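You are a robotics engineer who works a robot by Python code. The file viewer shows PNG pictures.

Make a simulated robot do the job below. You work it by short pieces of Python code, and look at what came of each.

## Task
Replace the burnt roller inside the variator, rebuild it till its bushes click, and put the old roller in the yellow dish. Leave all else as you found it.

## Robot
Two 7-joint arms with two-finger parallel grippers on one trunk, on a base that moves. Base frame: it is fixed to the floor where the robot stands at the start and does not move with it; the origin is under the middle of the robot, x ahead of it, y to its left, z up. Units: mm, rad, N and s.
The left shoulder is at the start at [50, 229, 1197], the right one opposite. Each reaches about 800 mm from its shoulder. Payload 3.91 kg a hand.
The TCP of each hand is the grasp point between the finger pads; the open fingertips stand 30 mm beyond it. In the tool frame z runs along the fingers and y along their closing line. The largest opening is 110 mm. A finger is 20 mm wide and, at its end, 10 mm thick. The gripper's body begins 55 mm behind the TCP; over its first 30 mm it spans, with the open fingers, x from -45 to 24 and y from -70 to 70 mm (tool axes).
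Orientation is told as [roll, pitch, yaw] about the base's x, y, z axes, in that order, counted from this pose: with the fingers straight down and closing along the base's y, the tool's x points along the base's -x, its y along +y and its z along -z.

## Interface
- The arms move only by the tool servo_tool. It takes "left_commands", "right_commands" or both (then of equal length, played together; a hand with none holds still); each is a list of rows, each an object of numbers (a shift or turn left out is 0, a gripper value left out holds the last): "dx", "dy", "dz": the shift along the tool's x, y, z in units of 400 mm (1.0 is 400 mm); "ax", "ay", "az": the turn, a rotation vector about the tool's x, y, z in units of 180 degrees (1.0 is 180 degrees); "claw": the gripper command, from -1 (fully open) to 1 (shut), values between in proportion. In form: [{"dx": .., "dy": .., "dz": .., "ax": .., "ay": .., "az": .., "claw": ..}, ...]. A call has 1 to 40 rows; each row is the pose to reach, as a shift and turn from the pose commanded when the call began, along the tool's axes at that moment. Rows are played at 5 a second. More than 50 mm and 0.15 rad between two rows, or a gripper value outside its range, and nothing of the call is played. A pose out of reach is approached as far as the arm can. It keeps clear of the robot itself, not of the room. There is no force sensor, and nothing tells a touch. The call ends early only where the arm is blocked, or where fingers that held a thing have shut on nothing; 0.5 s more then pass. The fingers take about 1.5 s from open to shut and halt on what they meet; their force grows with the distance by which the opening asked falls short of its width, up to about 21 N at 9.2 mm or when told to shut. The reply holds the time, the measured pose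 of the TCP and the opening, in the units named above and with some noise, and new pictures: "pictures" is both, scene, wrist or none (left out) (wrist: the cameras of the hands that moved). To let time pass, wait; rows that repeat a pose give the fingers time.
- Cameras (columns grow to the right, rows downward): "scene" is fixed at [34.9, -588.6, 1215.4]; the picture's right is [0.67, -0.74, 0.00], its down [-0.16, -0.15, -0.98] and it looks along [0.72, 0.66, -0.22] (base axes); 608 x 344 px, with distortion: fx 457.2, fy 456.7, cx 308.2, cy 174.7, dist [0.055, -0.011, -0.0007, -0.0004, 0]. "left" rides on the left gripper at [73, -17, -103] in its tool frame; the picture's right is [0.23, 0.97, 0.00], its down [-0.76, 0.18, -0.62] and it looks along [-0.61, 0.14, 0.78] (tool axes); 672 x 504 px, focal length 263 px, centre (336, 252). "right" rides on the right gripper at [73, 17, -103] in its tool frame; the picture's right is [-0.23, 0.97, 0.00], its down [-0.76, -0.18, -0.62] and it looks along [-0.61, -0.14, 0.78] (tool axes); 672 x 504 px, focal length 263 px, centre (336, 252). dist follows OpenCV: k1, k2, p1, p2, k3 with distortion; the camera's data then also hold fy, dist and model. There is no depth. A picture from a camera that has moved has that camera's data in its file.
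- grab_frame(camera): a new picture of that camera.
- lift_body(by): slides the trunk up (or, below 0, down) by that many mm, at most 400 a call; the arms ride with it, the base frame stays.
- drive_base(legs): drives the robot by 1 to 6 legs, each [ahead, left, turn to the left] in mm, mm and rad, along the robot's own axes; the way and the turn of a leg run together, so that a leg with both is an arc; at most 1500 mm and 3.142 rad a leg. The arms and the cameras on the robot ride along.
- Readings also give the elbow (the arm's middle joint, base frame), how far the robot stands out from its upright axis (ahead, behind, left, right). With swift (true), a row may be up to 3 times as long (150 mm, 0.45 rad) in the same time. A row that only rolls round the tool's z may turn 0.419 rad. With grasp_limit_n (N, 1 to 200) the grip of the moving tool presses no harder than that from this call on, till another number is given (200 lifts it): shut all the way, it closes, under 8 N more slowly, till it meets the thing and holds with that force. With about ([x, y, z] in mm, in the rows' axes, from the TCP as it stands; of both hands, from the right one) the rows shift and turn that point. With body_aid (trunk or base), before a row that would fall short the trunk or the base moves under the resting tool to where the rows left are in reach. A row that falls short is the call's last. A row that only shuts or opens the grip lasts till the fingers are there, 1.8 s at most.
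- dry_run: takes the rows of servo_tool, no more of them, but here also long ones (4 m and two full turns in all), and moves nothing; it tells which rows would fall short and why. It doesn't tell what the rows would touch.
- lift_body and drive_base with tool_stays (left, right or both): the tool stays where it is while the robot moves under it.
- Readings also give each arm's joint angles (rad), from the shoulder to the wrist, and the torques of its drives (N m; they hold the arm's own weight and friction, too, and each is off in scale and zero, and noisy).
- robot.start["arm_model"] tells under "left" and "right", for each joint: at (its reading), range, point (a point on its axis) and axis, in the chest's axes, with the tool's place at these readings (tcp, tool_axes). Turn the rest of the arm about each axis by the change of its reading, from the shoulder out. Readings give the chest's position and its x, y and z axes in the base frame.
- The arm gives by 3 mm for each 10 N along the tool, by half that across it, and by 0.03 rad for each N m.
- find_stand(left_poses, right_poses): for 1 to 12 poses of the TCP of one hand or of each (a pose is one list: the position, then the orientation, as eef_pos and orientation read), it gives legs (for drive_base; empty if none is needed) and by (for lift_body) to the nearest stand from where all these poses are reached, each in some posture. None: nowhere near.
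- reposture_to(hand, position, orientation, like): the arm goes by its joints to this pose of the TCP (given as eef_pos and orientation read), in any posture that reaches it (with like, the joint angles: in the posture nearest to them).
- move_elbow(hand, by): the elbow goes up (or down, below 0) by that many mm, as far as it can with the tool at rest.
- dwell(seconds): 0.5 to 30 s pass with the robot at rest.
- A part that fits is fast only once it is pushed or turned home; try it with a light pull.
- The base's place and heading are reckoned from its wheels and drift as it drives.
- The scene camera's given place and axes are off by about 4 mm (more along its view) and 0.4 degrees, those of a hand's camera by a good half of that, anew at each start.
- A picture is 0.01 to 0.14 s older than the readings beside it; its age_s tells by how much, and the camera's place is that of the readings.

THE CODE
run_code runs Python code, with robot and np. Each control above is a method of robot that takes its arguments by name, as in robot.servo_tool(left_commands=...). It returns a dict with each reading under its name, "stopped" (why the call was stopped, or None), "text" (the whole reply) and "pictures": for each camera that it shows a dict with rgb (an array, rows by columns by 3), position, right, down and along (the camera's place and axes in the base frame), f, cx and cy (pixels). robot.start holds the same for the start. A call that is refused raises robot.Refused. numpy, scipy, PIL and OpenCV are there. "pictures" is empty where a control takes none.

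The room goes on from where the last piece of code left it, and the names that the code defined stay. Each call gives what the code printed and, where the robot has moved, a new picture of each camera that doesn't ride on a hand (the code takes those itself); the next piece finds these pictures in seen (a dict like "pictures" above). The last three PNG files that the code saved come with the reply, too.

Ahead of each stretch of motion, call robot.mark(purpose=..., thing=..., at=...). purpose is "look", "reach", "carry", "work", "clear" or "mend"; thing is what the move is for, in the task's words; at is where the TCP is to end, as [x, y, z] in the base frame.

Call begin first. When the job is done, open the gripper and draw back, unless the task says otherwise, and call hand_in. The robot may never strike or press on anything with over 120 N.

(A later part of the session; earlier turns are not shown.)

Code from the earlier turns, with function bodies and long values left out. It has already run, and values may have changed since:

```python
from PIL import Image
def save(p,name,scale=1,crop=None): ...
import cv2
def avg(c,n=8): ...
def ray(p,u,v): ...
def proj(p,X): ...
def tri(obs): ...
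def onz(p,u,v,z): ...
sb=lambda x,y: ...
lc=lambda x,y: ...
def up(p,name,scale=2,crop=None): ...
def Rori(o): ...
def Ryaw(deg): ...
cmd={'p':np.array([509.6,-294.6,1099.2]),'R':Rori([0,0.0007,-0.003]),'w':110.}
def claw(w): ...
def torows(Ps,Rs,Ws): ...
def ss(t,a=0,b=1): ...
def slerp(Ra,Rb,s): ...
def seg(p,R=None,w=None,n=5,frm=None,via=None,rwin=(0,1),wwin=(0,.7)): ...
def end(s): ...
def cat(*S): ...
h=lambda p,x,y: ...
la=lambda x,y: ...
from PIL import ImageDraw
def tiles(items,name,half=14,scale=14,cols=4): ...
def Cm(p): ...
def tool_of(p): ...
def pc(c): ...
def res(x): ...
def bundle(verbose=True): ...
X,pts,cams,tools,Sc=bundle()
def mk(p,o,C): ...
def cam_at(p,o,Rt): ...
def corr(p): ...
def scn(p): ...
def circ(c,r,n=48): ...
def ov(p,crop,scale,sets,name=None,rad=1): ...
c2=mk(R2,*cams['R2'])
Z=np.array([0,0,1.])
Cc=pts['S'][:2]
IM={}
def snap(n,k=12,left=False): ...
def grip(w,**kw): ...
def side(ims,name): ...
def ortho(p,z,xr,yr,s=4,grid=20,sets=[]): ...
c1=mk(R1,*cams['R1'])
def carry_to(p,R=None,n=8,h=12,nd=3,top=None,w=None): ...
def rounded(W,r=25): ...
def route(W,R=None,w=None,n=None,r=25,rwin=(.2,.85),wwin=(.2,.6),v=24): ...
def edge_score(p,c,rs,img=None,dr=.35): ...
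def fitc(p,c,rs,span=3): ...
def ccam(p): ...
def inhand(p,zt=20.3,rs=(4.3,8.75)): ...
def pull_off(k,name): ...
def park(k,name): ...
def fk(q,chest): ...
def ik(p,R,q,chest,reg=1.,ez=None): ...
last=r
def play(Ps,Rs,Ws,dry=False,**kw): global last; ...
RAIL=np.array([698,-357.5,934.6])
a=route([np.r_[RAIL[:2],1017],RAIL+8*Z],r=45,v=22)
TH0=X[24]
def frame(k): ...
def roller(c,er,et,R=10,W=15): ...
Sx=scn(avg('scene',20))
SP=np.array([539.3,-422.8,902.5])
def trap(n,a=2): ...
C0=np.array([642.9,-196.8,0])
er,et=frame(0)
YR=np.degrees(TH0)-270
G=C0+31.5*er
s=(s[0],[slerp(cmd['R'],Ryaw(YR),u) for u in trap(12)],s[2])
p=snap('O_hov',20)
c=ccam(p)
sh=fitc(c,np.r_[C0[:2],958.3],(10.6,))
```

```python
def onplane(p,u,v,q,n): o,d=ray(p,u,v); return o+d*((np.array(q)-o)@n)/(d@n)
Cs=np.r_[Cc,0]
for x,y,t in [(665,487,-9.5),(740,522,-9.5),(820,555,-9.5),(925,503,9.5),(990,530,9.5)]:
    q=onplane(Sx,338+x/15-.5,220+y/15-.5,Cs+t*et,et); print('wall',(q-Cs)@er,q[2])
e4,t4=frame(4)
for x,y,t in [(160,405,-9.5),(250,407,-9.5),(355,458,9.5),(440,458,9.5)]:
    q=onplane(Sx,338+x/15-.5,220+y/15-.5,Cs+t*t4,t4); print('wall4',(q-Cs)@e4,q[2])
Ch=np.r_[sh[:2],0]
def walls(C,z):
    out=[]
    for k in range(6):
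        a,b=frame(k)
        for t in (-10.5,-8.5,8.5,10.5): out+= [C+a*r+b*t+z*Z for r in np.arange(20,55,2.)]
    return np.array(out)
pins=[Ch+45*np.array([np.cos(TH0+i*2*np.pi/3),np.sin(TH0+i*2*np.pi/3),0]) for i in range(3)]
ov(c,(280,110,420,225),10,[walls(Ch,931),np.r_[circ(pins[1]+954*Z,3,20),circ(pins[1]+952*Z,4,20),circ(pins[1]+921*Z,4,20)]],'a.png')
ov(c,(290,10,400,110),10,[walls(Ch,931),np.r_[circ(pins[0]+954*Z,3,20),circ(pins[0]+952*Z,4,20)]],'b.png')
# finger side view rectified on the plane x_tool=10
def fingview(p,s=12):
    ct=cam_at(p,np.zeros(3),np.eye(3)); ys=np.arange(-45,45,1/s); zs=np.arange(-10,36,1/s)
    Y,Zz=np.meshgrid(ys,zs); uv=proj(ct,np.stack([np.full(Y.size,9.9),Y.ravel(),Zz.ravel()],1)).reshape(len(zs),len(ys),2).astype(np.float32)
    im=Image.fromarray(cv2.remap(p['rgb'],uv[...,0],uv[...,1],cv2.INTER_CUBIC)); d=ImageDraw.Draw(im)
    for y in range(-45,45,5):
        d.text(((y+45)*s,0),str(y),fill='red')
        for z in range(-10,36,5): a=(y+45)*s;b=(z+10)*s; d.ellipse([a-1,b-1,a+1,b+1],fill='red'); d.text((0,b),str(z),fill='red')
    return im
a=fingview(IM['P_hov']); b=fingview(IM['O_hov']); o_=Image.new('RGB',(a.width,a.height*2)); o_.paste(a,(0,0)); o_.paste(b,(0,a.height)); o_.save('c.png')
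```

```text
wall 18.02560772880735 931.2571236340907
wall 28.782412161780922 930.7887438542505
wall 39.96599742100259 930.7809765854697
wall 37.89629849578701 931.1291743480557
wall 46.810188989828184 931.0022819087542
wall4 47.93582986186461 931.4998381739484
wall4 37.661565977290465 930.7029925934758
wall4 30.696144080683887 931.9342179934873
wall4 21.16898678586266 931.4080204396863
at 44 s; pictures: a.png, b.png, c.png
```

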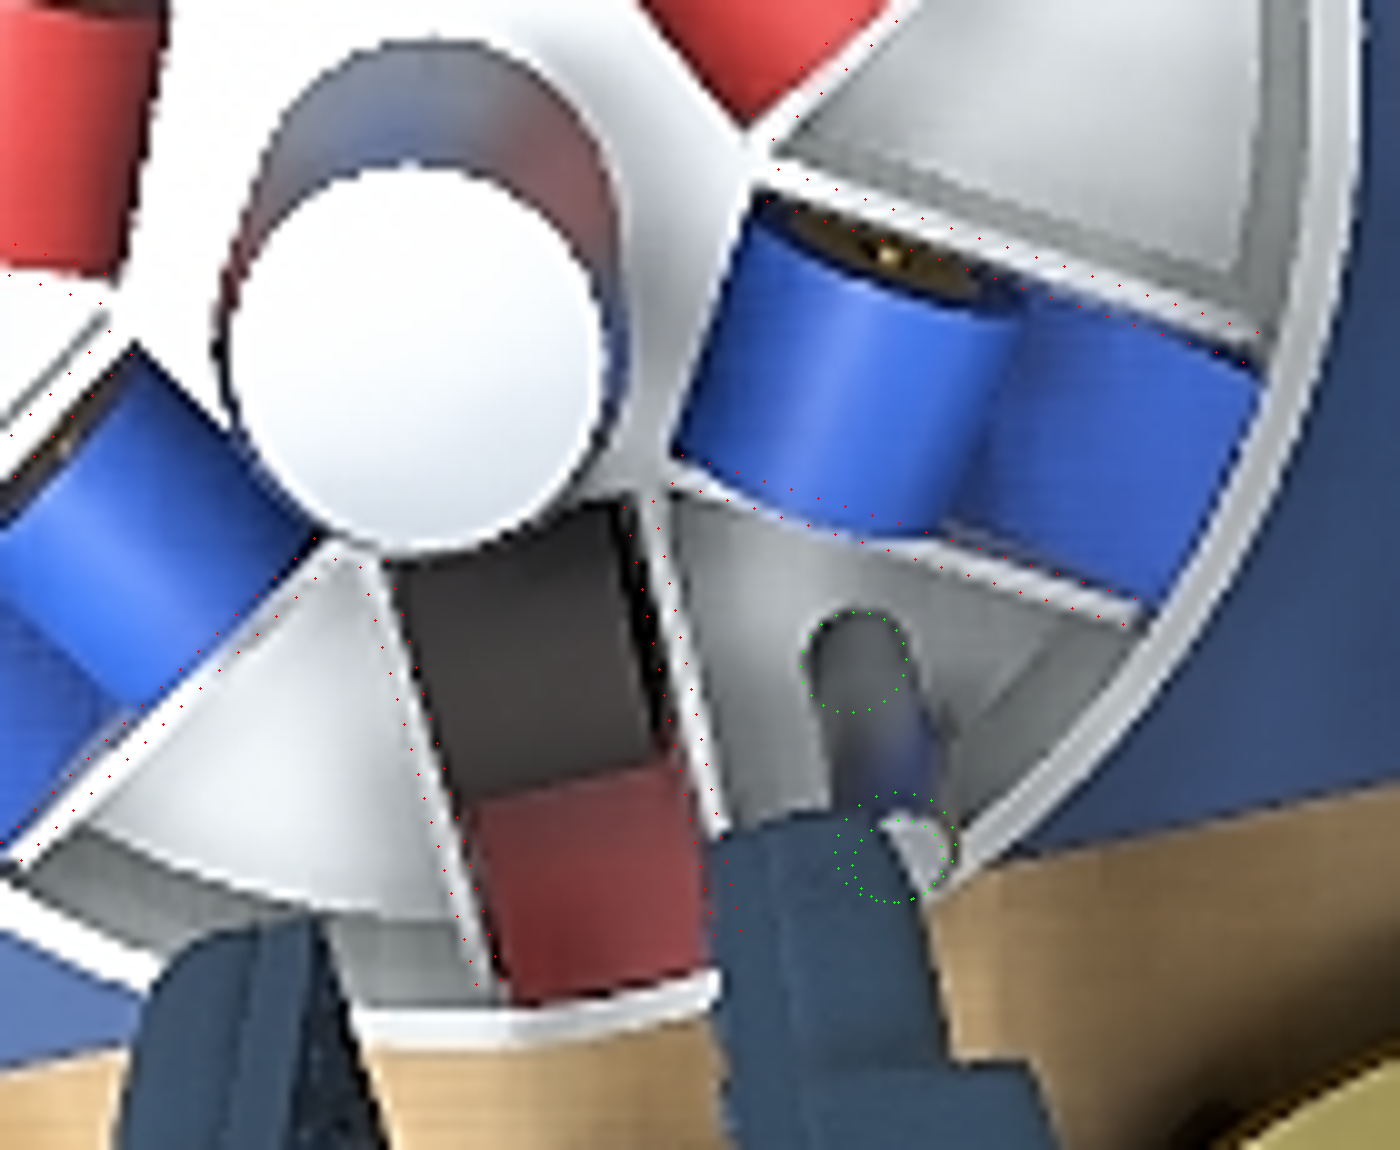

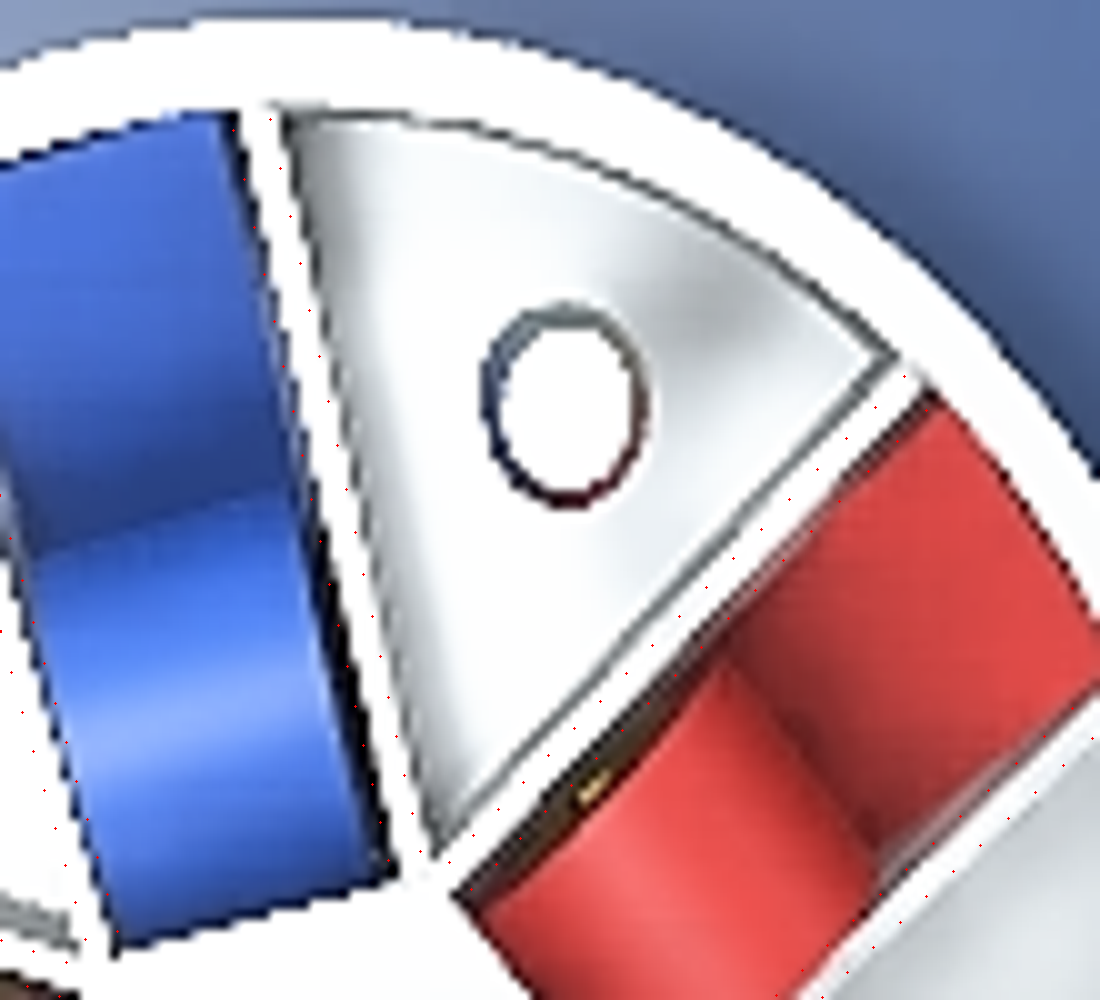

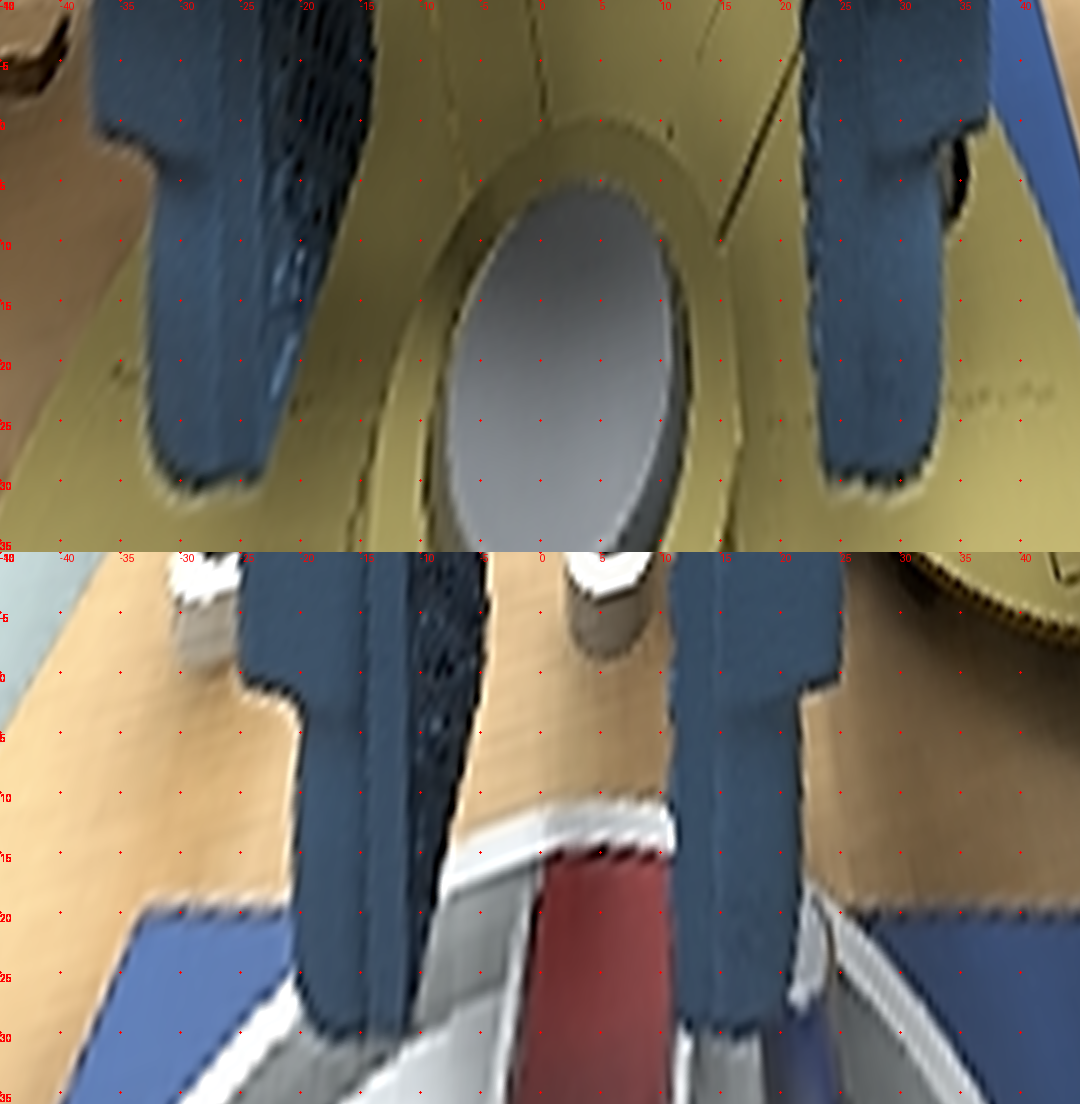

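```python
for i in (0,2):
    q=fitc(c,pins[i]+954*Z,(3.,),span=2); print(i,q-pins[i])
def rt(r,t,z): return Ch+r*er+t*et+z*Z
robot.mark(purpose='reach',thing='burnt roller',at=rt(34,-2.5,961.6).tolist())
play(*seg(rt(34,-3.7,973),n=6,via=[rt(34,-3.7,995),rt(34,-3.7,990)])); p=snap('O_low',20); c=ccam(p)
sh=fitc(c,np.r_[Ch[:2],958.3],(10.6,)); print(sh,(sh-Ch)@er,(sh-Ch)@et)
def fingers(o,Rt,w,dz=0):
    out=[]
    for sg in (1,-1):
        for x in np.linspace(-10,10,11): out+=[[x,sg*(w/2+.8),30+dz],[x,sg*(w/2+10.8),30+dz]]
        for y in np.linspace(.8,10.8,6): out+=[[10,sg*(w/2+y),30+dz],[-10,sg*(w/2+y),30+dz]]
    return o+np.array(out)@Rt.T
C1=np.r_[sh[:2],0]; pb=C1+39*er+22.5*et
ov(c,(270,120,420,270),8,[roller(C1+29.5*er+931*Z,er,et),np.r_[circ(pb+954*Z,3,20),circ(pb+952*Z,4,30)],fingers(cmd['p']+1.2*Z,tool_of(p)[1],20.3,11.5),walls(C1,931)],'a.png')
ov(p['S'],(338,205,420,275),13,[],'b.png')
```

```text
0 [  0.2   0.  954. ]
2 [  0.1   0.4 954. ]
t 45.5 cmd [ 633.33 -229.32  973.  ] meas [631.8, -227.5, 974.2] [0.0, -0.001, -1.736] open 20.4 tq [14.89, 6.55, 4.21, -1.38, -0.06, 0.0, -0.03] q [-0.836, 2.367, 0.401, 1.803, -1.121, 0.932, -0.635] chest z 1198.1
O_low tool [ 633.53 -227.59  972.86] [    0.51    -0.87 -1735.46]
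[ 643.3 -197.   958.3] 0.47603026520045466 0.7895537895629668
at 46 s; pictures: scene, a.png, b.png
```

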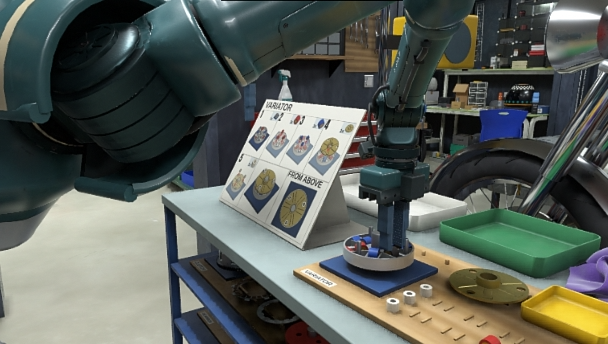

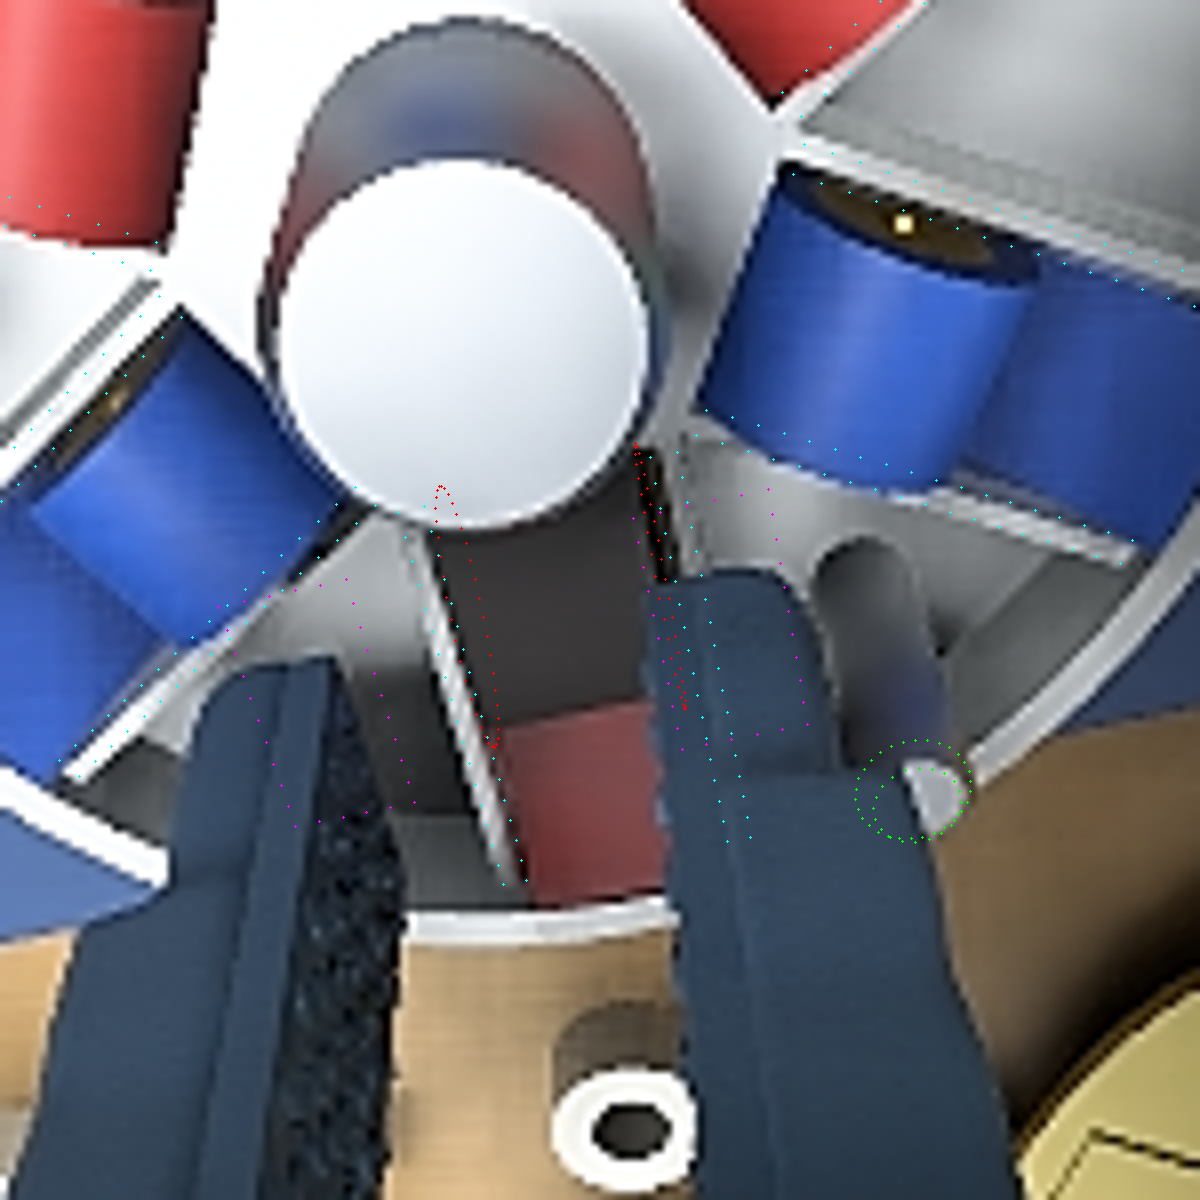

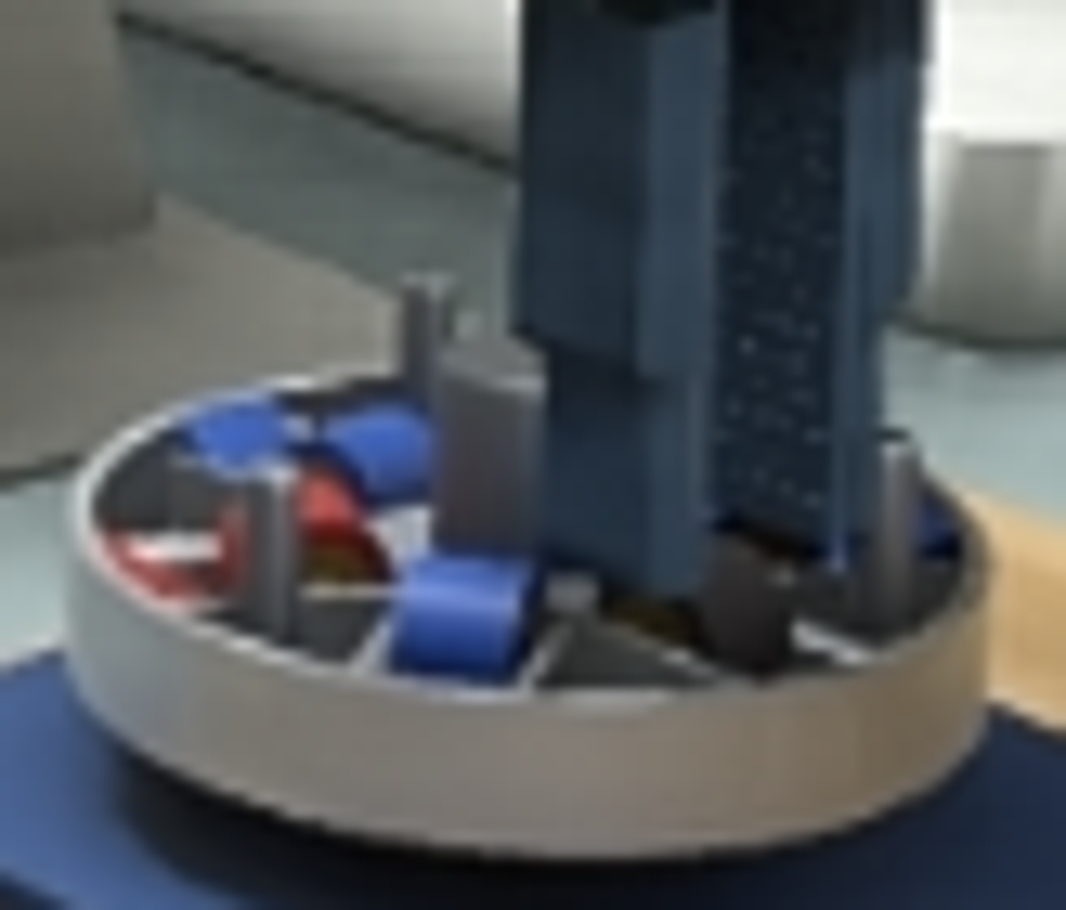

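```python
Ch=C1.copy()
Ps=[rt(34,-2.3,972.6),rt(34,-2.2,971),rt(34,-2.2,967),rt(34,-2.3,963.2),rt(34,-2.3,961.6)]
play(Ps,[cmd['R']]*5,[20]*5); p=snap('O_pre',20); c=ccam(p)
sh=fitc(c,np.r_[Ch[:2],958.3],(10.6,)); print(sh,(sh-Ch)@er,(sh-Ch)@et)
C1=np.r_[sh[:2],0]; pb=C1+39*er+22.5*et
ov(c,(270,120,420,270),8,[roller(C1+29.5*er+931*Z,er,et),np.r_[circ(pb+954*Z,3,20),circ(pb+952*Z,4,30)],fingers(cmd['p']+1.2*Z,tool_of(p)[1],20.3,0),walls(C1,931)],'a.png')
ov(p['S'],(338,205,420,275),13,[],'b.png')
```

```text
t 46.9 cmd [ 635.41 -230.15  961.6 ] meas [635.4, -228.7, 963.9] [0.0, -0.001, -1.736] open 20.4 tq [14.39, 6.33, 4.05, -1.72, -0.13, -0.02, -0.05] q [-0.866, 2.372, 0.401, 1.789, -1.127, 0.911, -0.639] chest z 1198.1
O_pre tool [ 634.41 -230.16  963.5 ] [   -0.19    -2.71 -1735.74]
[ 643.2 -196.2  958.3] -0.7724629889902648 -0.23086994312869927
at 47 s; pictures: scene, a.png, b.png
```

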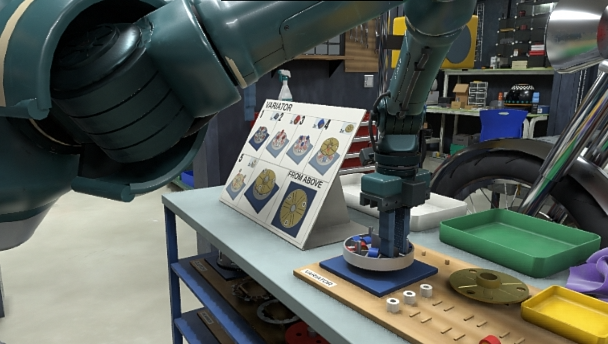

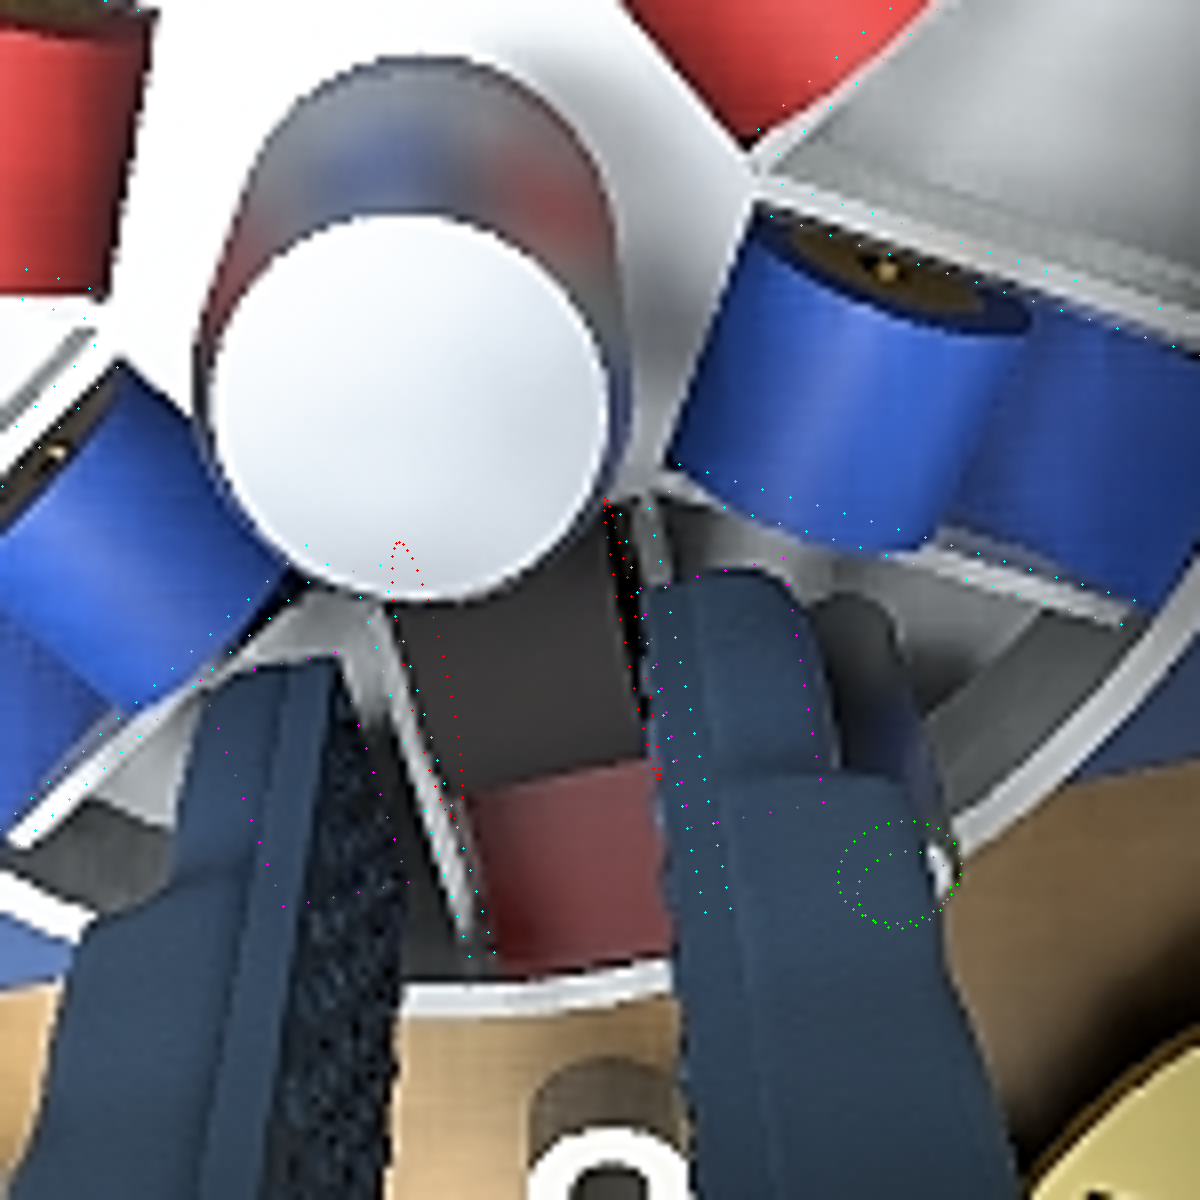

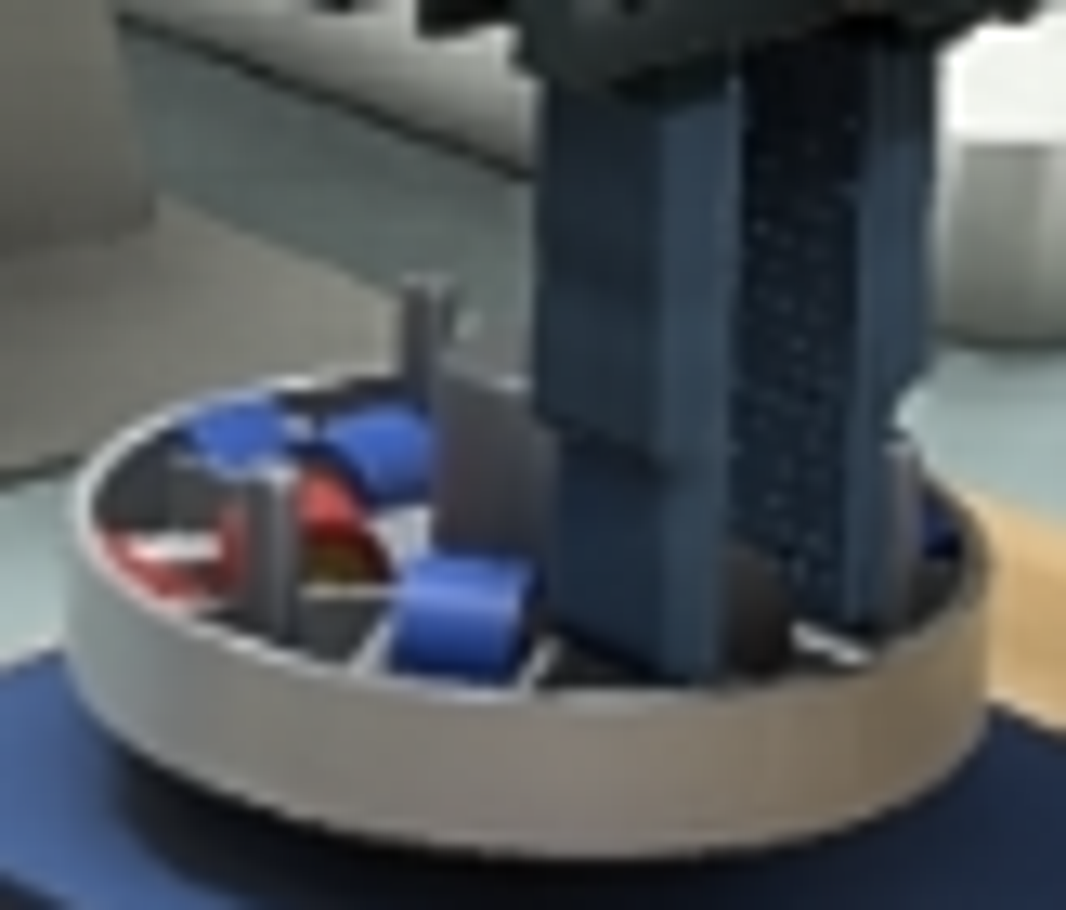

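```python
robot.mark(purpose='carry',thing='burnt roller',at=[686,-480,926])
play([rt(34,-1.6,961.6),rt(34,-1.0,961.6),rt(34,-1.0,961.6)],[cmd['R']]*3,[12,0,0]); p=snap('O_on')
assert last['right_opening']>10
play(*seg(rt(34,-1.0,1008),n=7)); q=snap('O_up')
side([ov(p,(270,120,420,270),5,[]),ov(q,(270,120,420,270),5,[])],'a.png'); ov(q['S'],(338,205,420,275),13,[],'b.png')
ims=[ortho(c_,917,(620,760),(-540,-410),3.6,grid=10) for c_ in (ccam(IM['P_rel']),ccam(IM['O_hov']),Sx)]; side(ims,'c.png')
```

```text
t 47.9 cmd [ 636.69 -230.37  961.6 ] meas [636.8, -228.8, 964.1] [-0.001, 0.005, -1.734] open 14.1 tq [13.39, 5.08, 3.92, -1.02, 0.27, 0.07, -0.08] q [-0.871, 2.368, 0.405, 1.78, -1.121, 0.913, -0.649] chest z 1198.1
O_on tool [ 635.48 -230.12  963.14] [   -3.15     1.48 -1734.19]
t 49.6 cmd [ 636.69 -230.37 1008.  ] meas [636.3, -229.8, 1010.1] [-0.001, 0.005, -1.734] open 14.1 tq [14.56, 6.14, 4.65, -2.02, 0.15, 0.09, -0.11] q [-0.759, 2.351, 0.417, 1.789, -1.068, 1.021, -0.677] chest z 1198.1
O_up tool [ 636.34 -229.64 1009.05] [   -1.13     2.3  -1735.16]
at 50 s; pictures: scene, a.png, b.png, c.png
```

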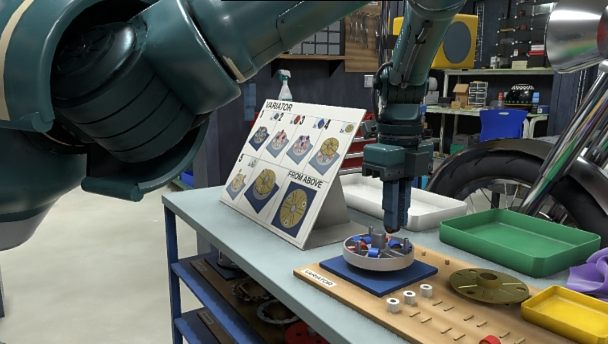

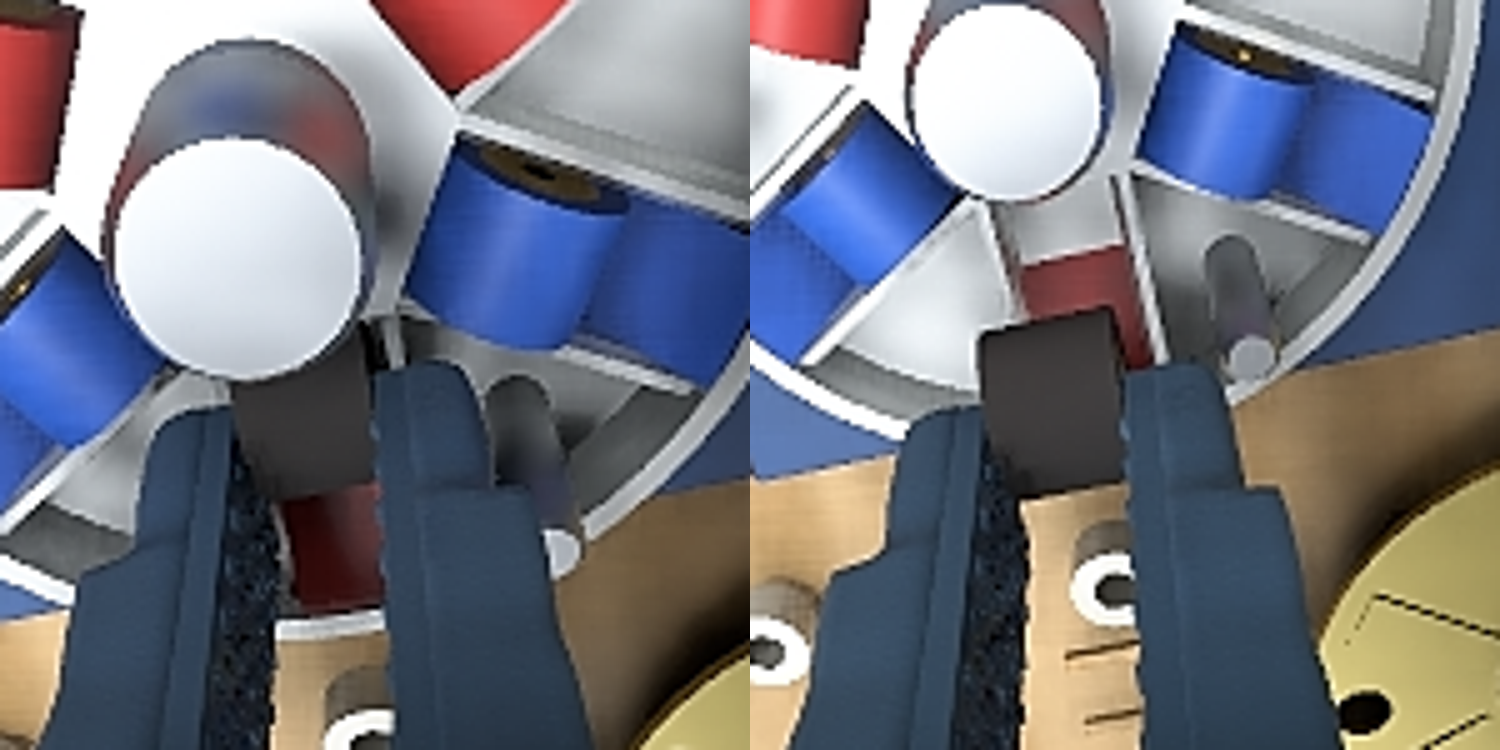

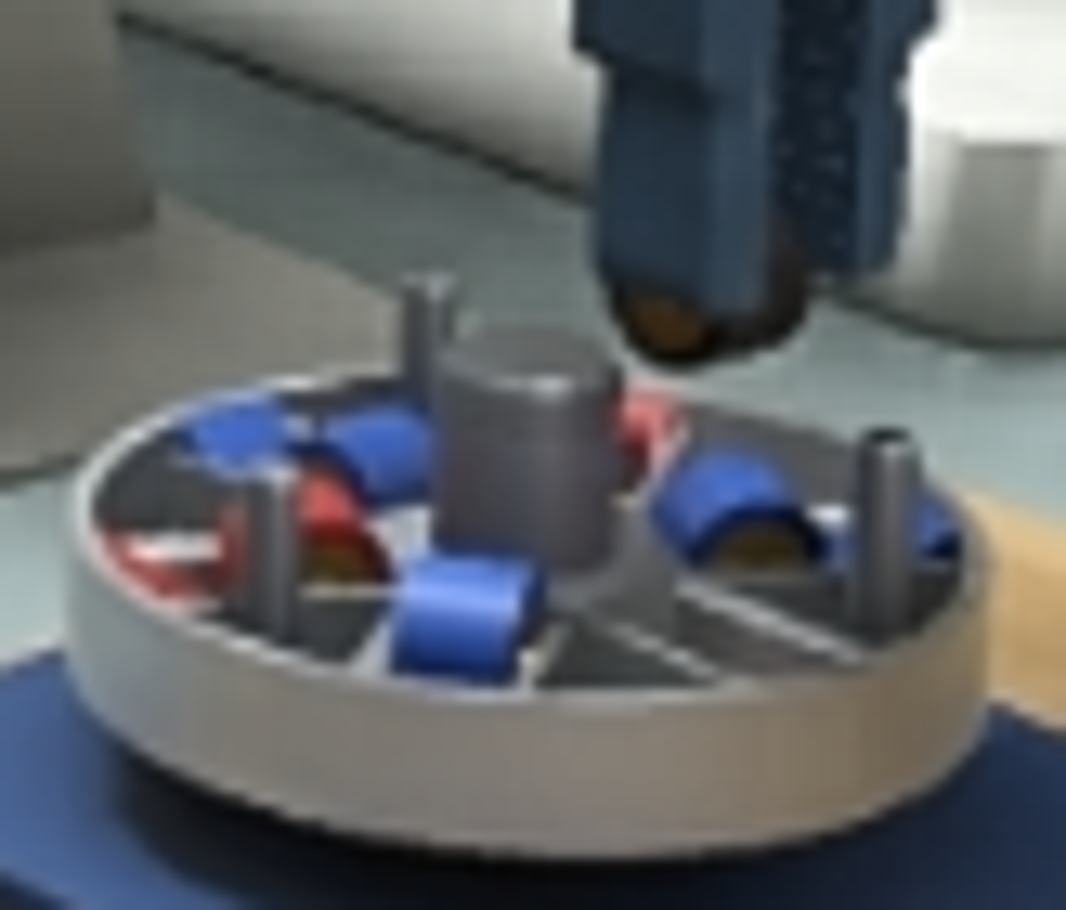

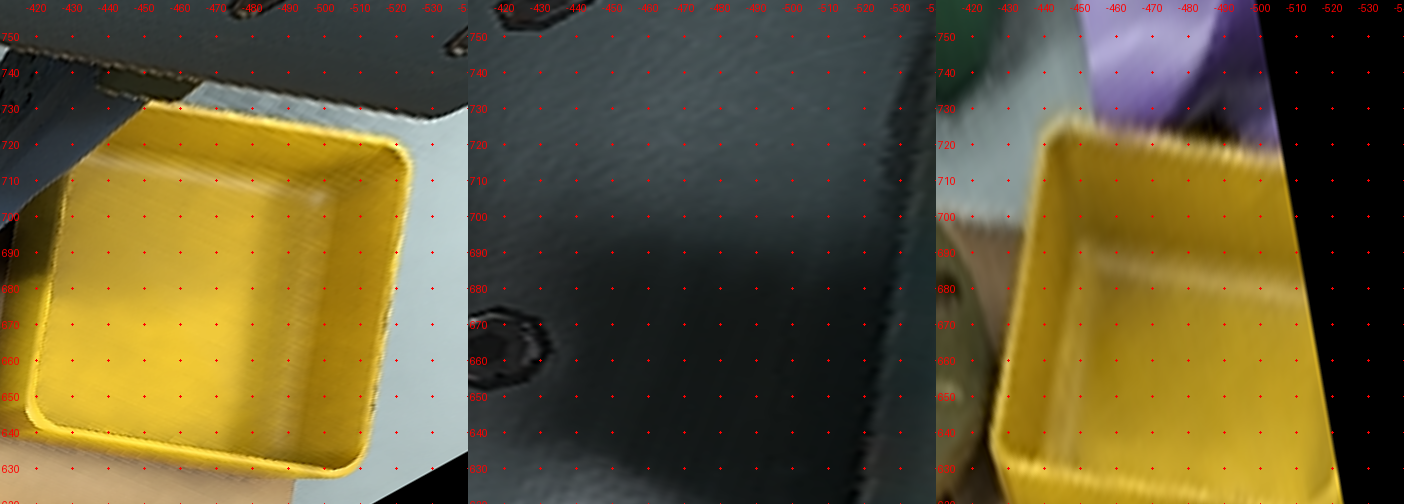

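```python
D=np.array([681,-474,936.5])
robot.mark(purpose='carry',thing='burnt roller to the yellow dish',at=D.tolist())
a=route([np.r_[D[:2],1008],D+7*Z],r=60,v=28)
play(*cat(a,([D+2*Z,D],[a[1][-1]]*2,[0]*2))); p=snap('O_down')
robot.mark(purpose='clear',thing='burnt roller',at=(D+40*Z).tolist())
grip(27); q=snap('O_rel')
side([ov(p,(220,100,470,300),3,[]),ov(q,(220,100,470,300),3,[])],'a.png')
SP=np.array([538.8,-421.7,902.5]); G=SP+4*er
robot.mark(purpose='reach',thing='new roller',at=[G[0],G[1],933.1])
play(*route([np.r_[D[:2],975],np.r_[G[:2],975],np.r_[G[:2],957]],r=[22,35])); p=snap('N_hov',20); c=ccam(p)
ov(c,(270,130,420,270),8,[roller(SP,er,et)],'b.png')
```

```text
t 52.7 cmd [ 681.  -474.   936.5] meas [680.7, -473.1, 938.1] [0.002, -0.002, -1.735] open 14.1 tq [12.47, 9.02, 3.77, -1.78, 0.1, 0.03, -0.08] q [-1.004, 2.061, 0.351, 1.18, -0.998, 1.063, -1.422] chest z 1198.1
O_down tool [ 681.54 -473.6   936.49] [    3.97     0.64 -1735.02]
t 53.2 cmd [ 681.  -474.   936.5] meas [681.0, -472.5, 936.8] [0.002, -0.002, -1.735] open 27.0 tq [13.26, 9.12, 4.06, -2.04, 0.03, 0.07, -0.07] q [-1.005, 2.061, 0.351, 1.18, -0.998, 1.061, -1.422] chest z 1198.1
O_rel tool [ 681.09 -473.61  935.69] [    0.73    -0.01 -1735.14]
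t 55.6 cmd [ 538.14 -425.64  957.  ] meas [538.7, -425.2, 957.9] [0.004, 0.0, -1.735] open 27.0 tq [5.83, 14.8, 5.67, -0.95, 0.02, 0.12, -0.08] q [0.112, 1.925, -0.574, 1.929, -1.363, 1.037, -1.03] chest z 1197.7
N_hov tool [ 537.52 -424.89  955.77] [    1.85     0.06 -1736.39]
at 56 s; pictures: scene, a.png, b.png
```

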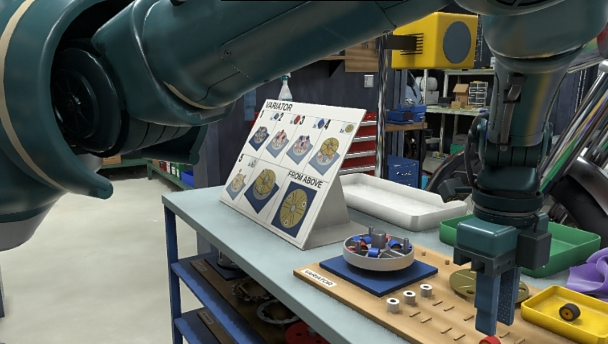

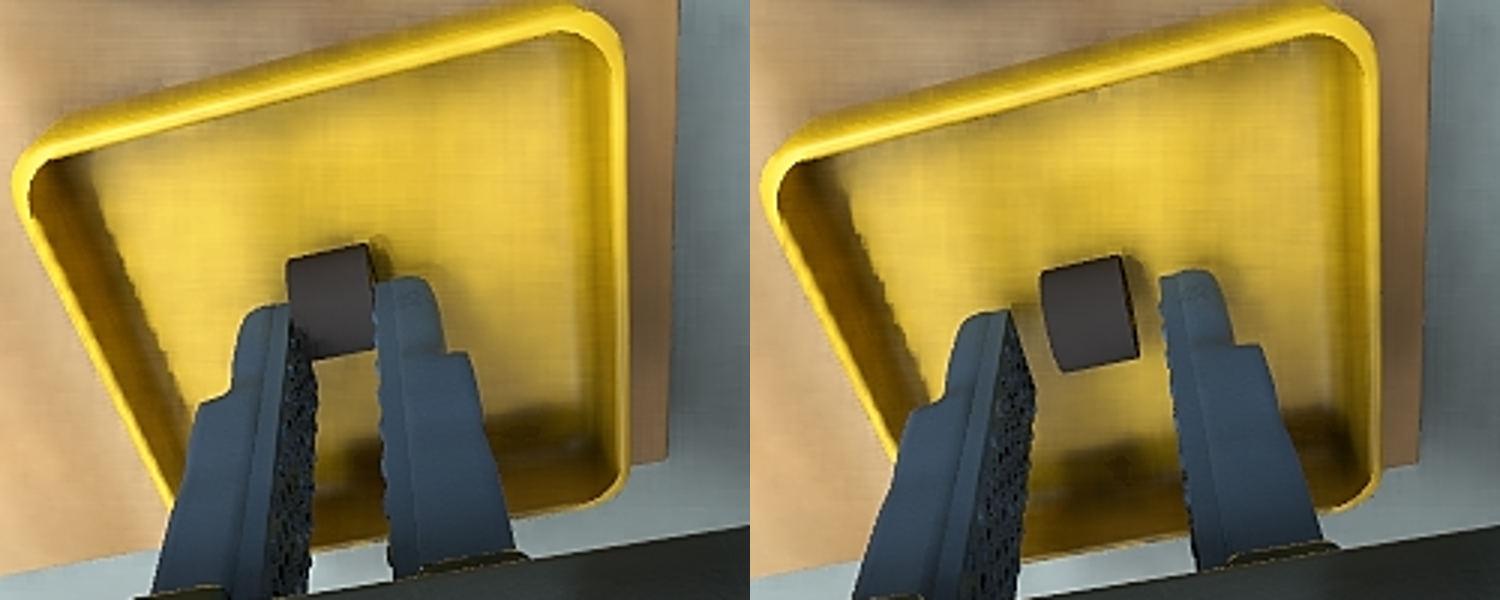

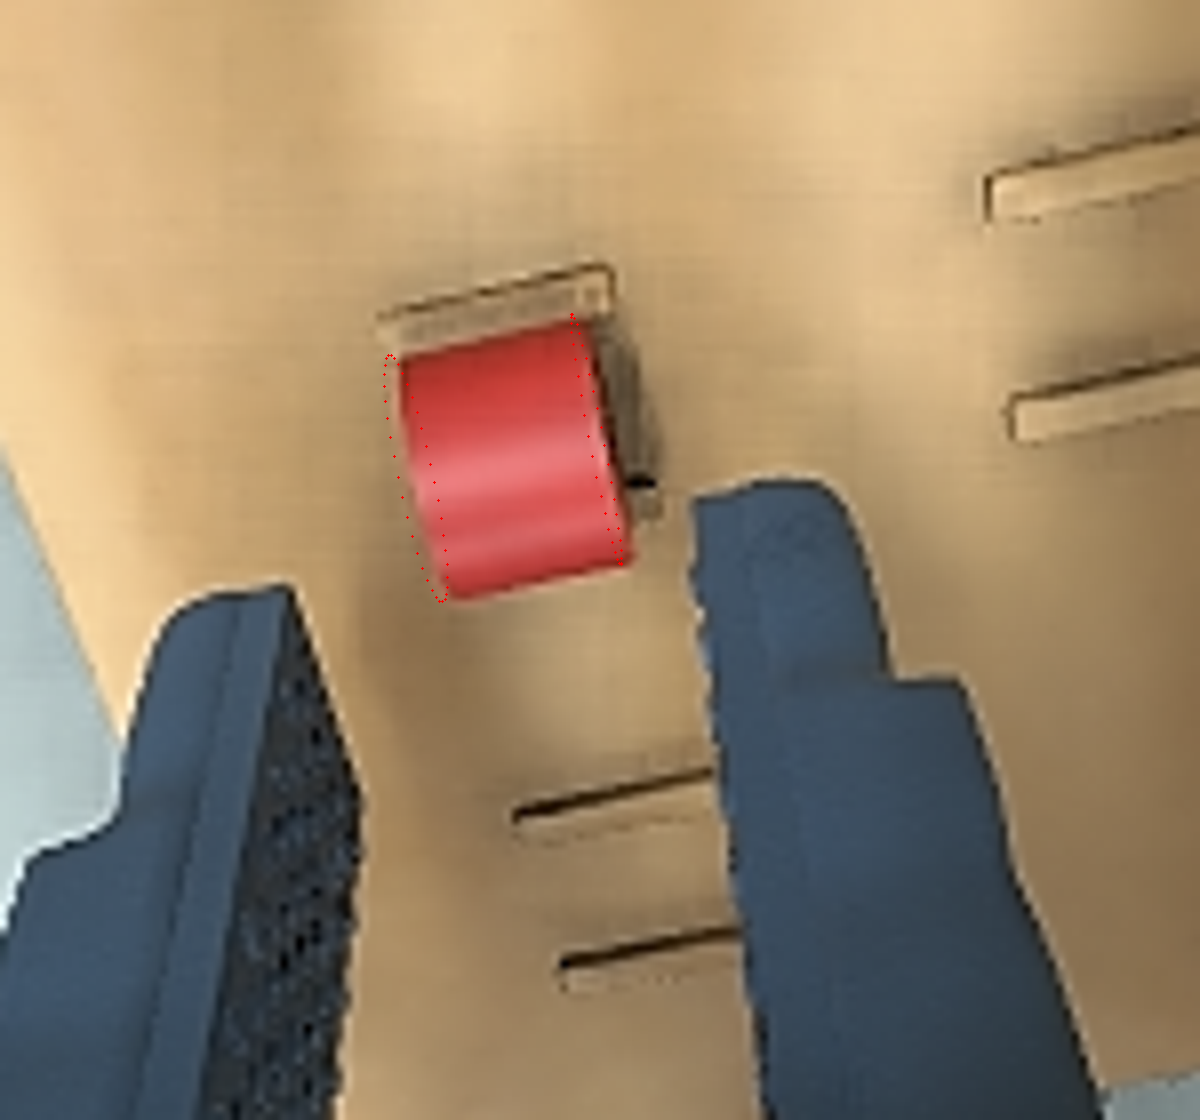

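```python
G=SP+4*er+.8*et; G[2]=934
play(*seg(G,n=3,w=22,via=[G+12*Z],wwin=(.3,1)))
robot.mark(purpose='carry',thing='new roller',at=rt(34,-.5,961.6).tolist())
grip(0); p=snap('N_on')
assert 12<last['right_opening']<17
H=rt(34,-1.3,978)
play(*route([np.r_[G[:2],1012],np.r_[H[:2],1012],np.r_[H[:2],990]],r=[65,20],v=26)); q=snap('N_over',20); c=ccam(q)
sh=fitc(c,np.r_[Ch[:2],958.3],(10.6,)); print(sh,(sh-Ch)@er,(sh-Ch)@et)
side([ov(IM['O_up'],(270,120,420,270),3.4,[]),ov(p,(270,120,420,270),3.4,[]),ov(q,(270,120,420,270),3.4,[])],'a.png')
C1=np.r_[sh[:2],0]; pb=C1+39*er+22.5*et; o=cmd['p']+1.2*Z; Rt=tool_of(q)[1]
ov(c,(270,120,420,270),8,[roller(o+Rt@[4.3,0,31.8],er,et),np.r_[circ(pb+954*Z,3,20),circ(pb+952*Z,4,30)],fingers(o,Rt,14,0),walls(C1,931)],'b.png')
ov(scn(q['S']),(338,205,420,275),13,[roller(o+Rt@[4.3,0,31.8]-(C1-Cs),er,et)],'c.png')
```

```text
t 56.5 cmd [ 538.93 -425.78  934.  ] meas [538.7, -425.1, 933.8] [0.003, 0.002, -1.733] open 21.4 tq [6.41, 15.91, 5.5, -0.61, -0.02, -0.01, -0.02] q [0.073, 1.871, -0.571, 1.908, -1.419, 1.016, -1.012] chest z 1197.7
t 57.1 cmd [ 538.93 -425.78  934.  ] meas [538.7, -425.1, 934.1] [0.004, 0.002, -1.733] open 14.2 tq [6.26, 15.01, 5.19, -0.61, 0.06, 0.05, -0.07] q [0.073, 1.871, -0.571, 1.908, -1.419, 1.016, -1.012] chest z 1197.7
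N_on tool [ 539.77 -426.77  934.38] [    2.68    -0.36 -1735.36]
t 60.0 cmd [ 636.4  -230.32  990.  ] meas [637.4, -230.5, 991.5] [0.0, 0.0, -1.734] open 14.1 tq [15.04, 6.4, 4.71, -1.59, 0.06, 0.02, -0.08] q [-0.817, 2.332, 0.447, 1.789, -1.124, 1.005, -0.648] chest z 1197.8
N_over tool [ 638.11 -230.26  992.15] [    0.93     0.46 -1735.28]
[ 642.1 -195.4  958.3] -1.3796188155129412 -1.4479820178036606
at 60 s; pictures: scene, a.png, b.png, c.png
```

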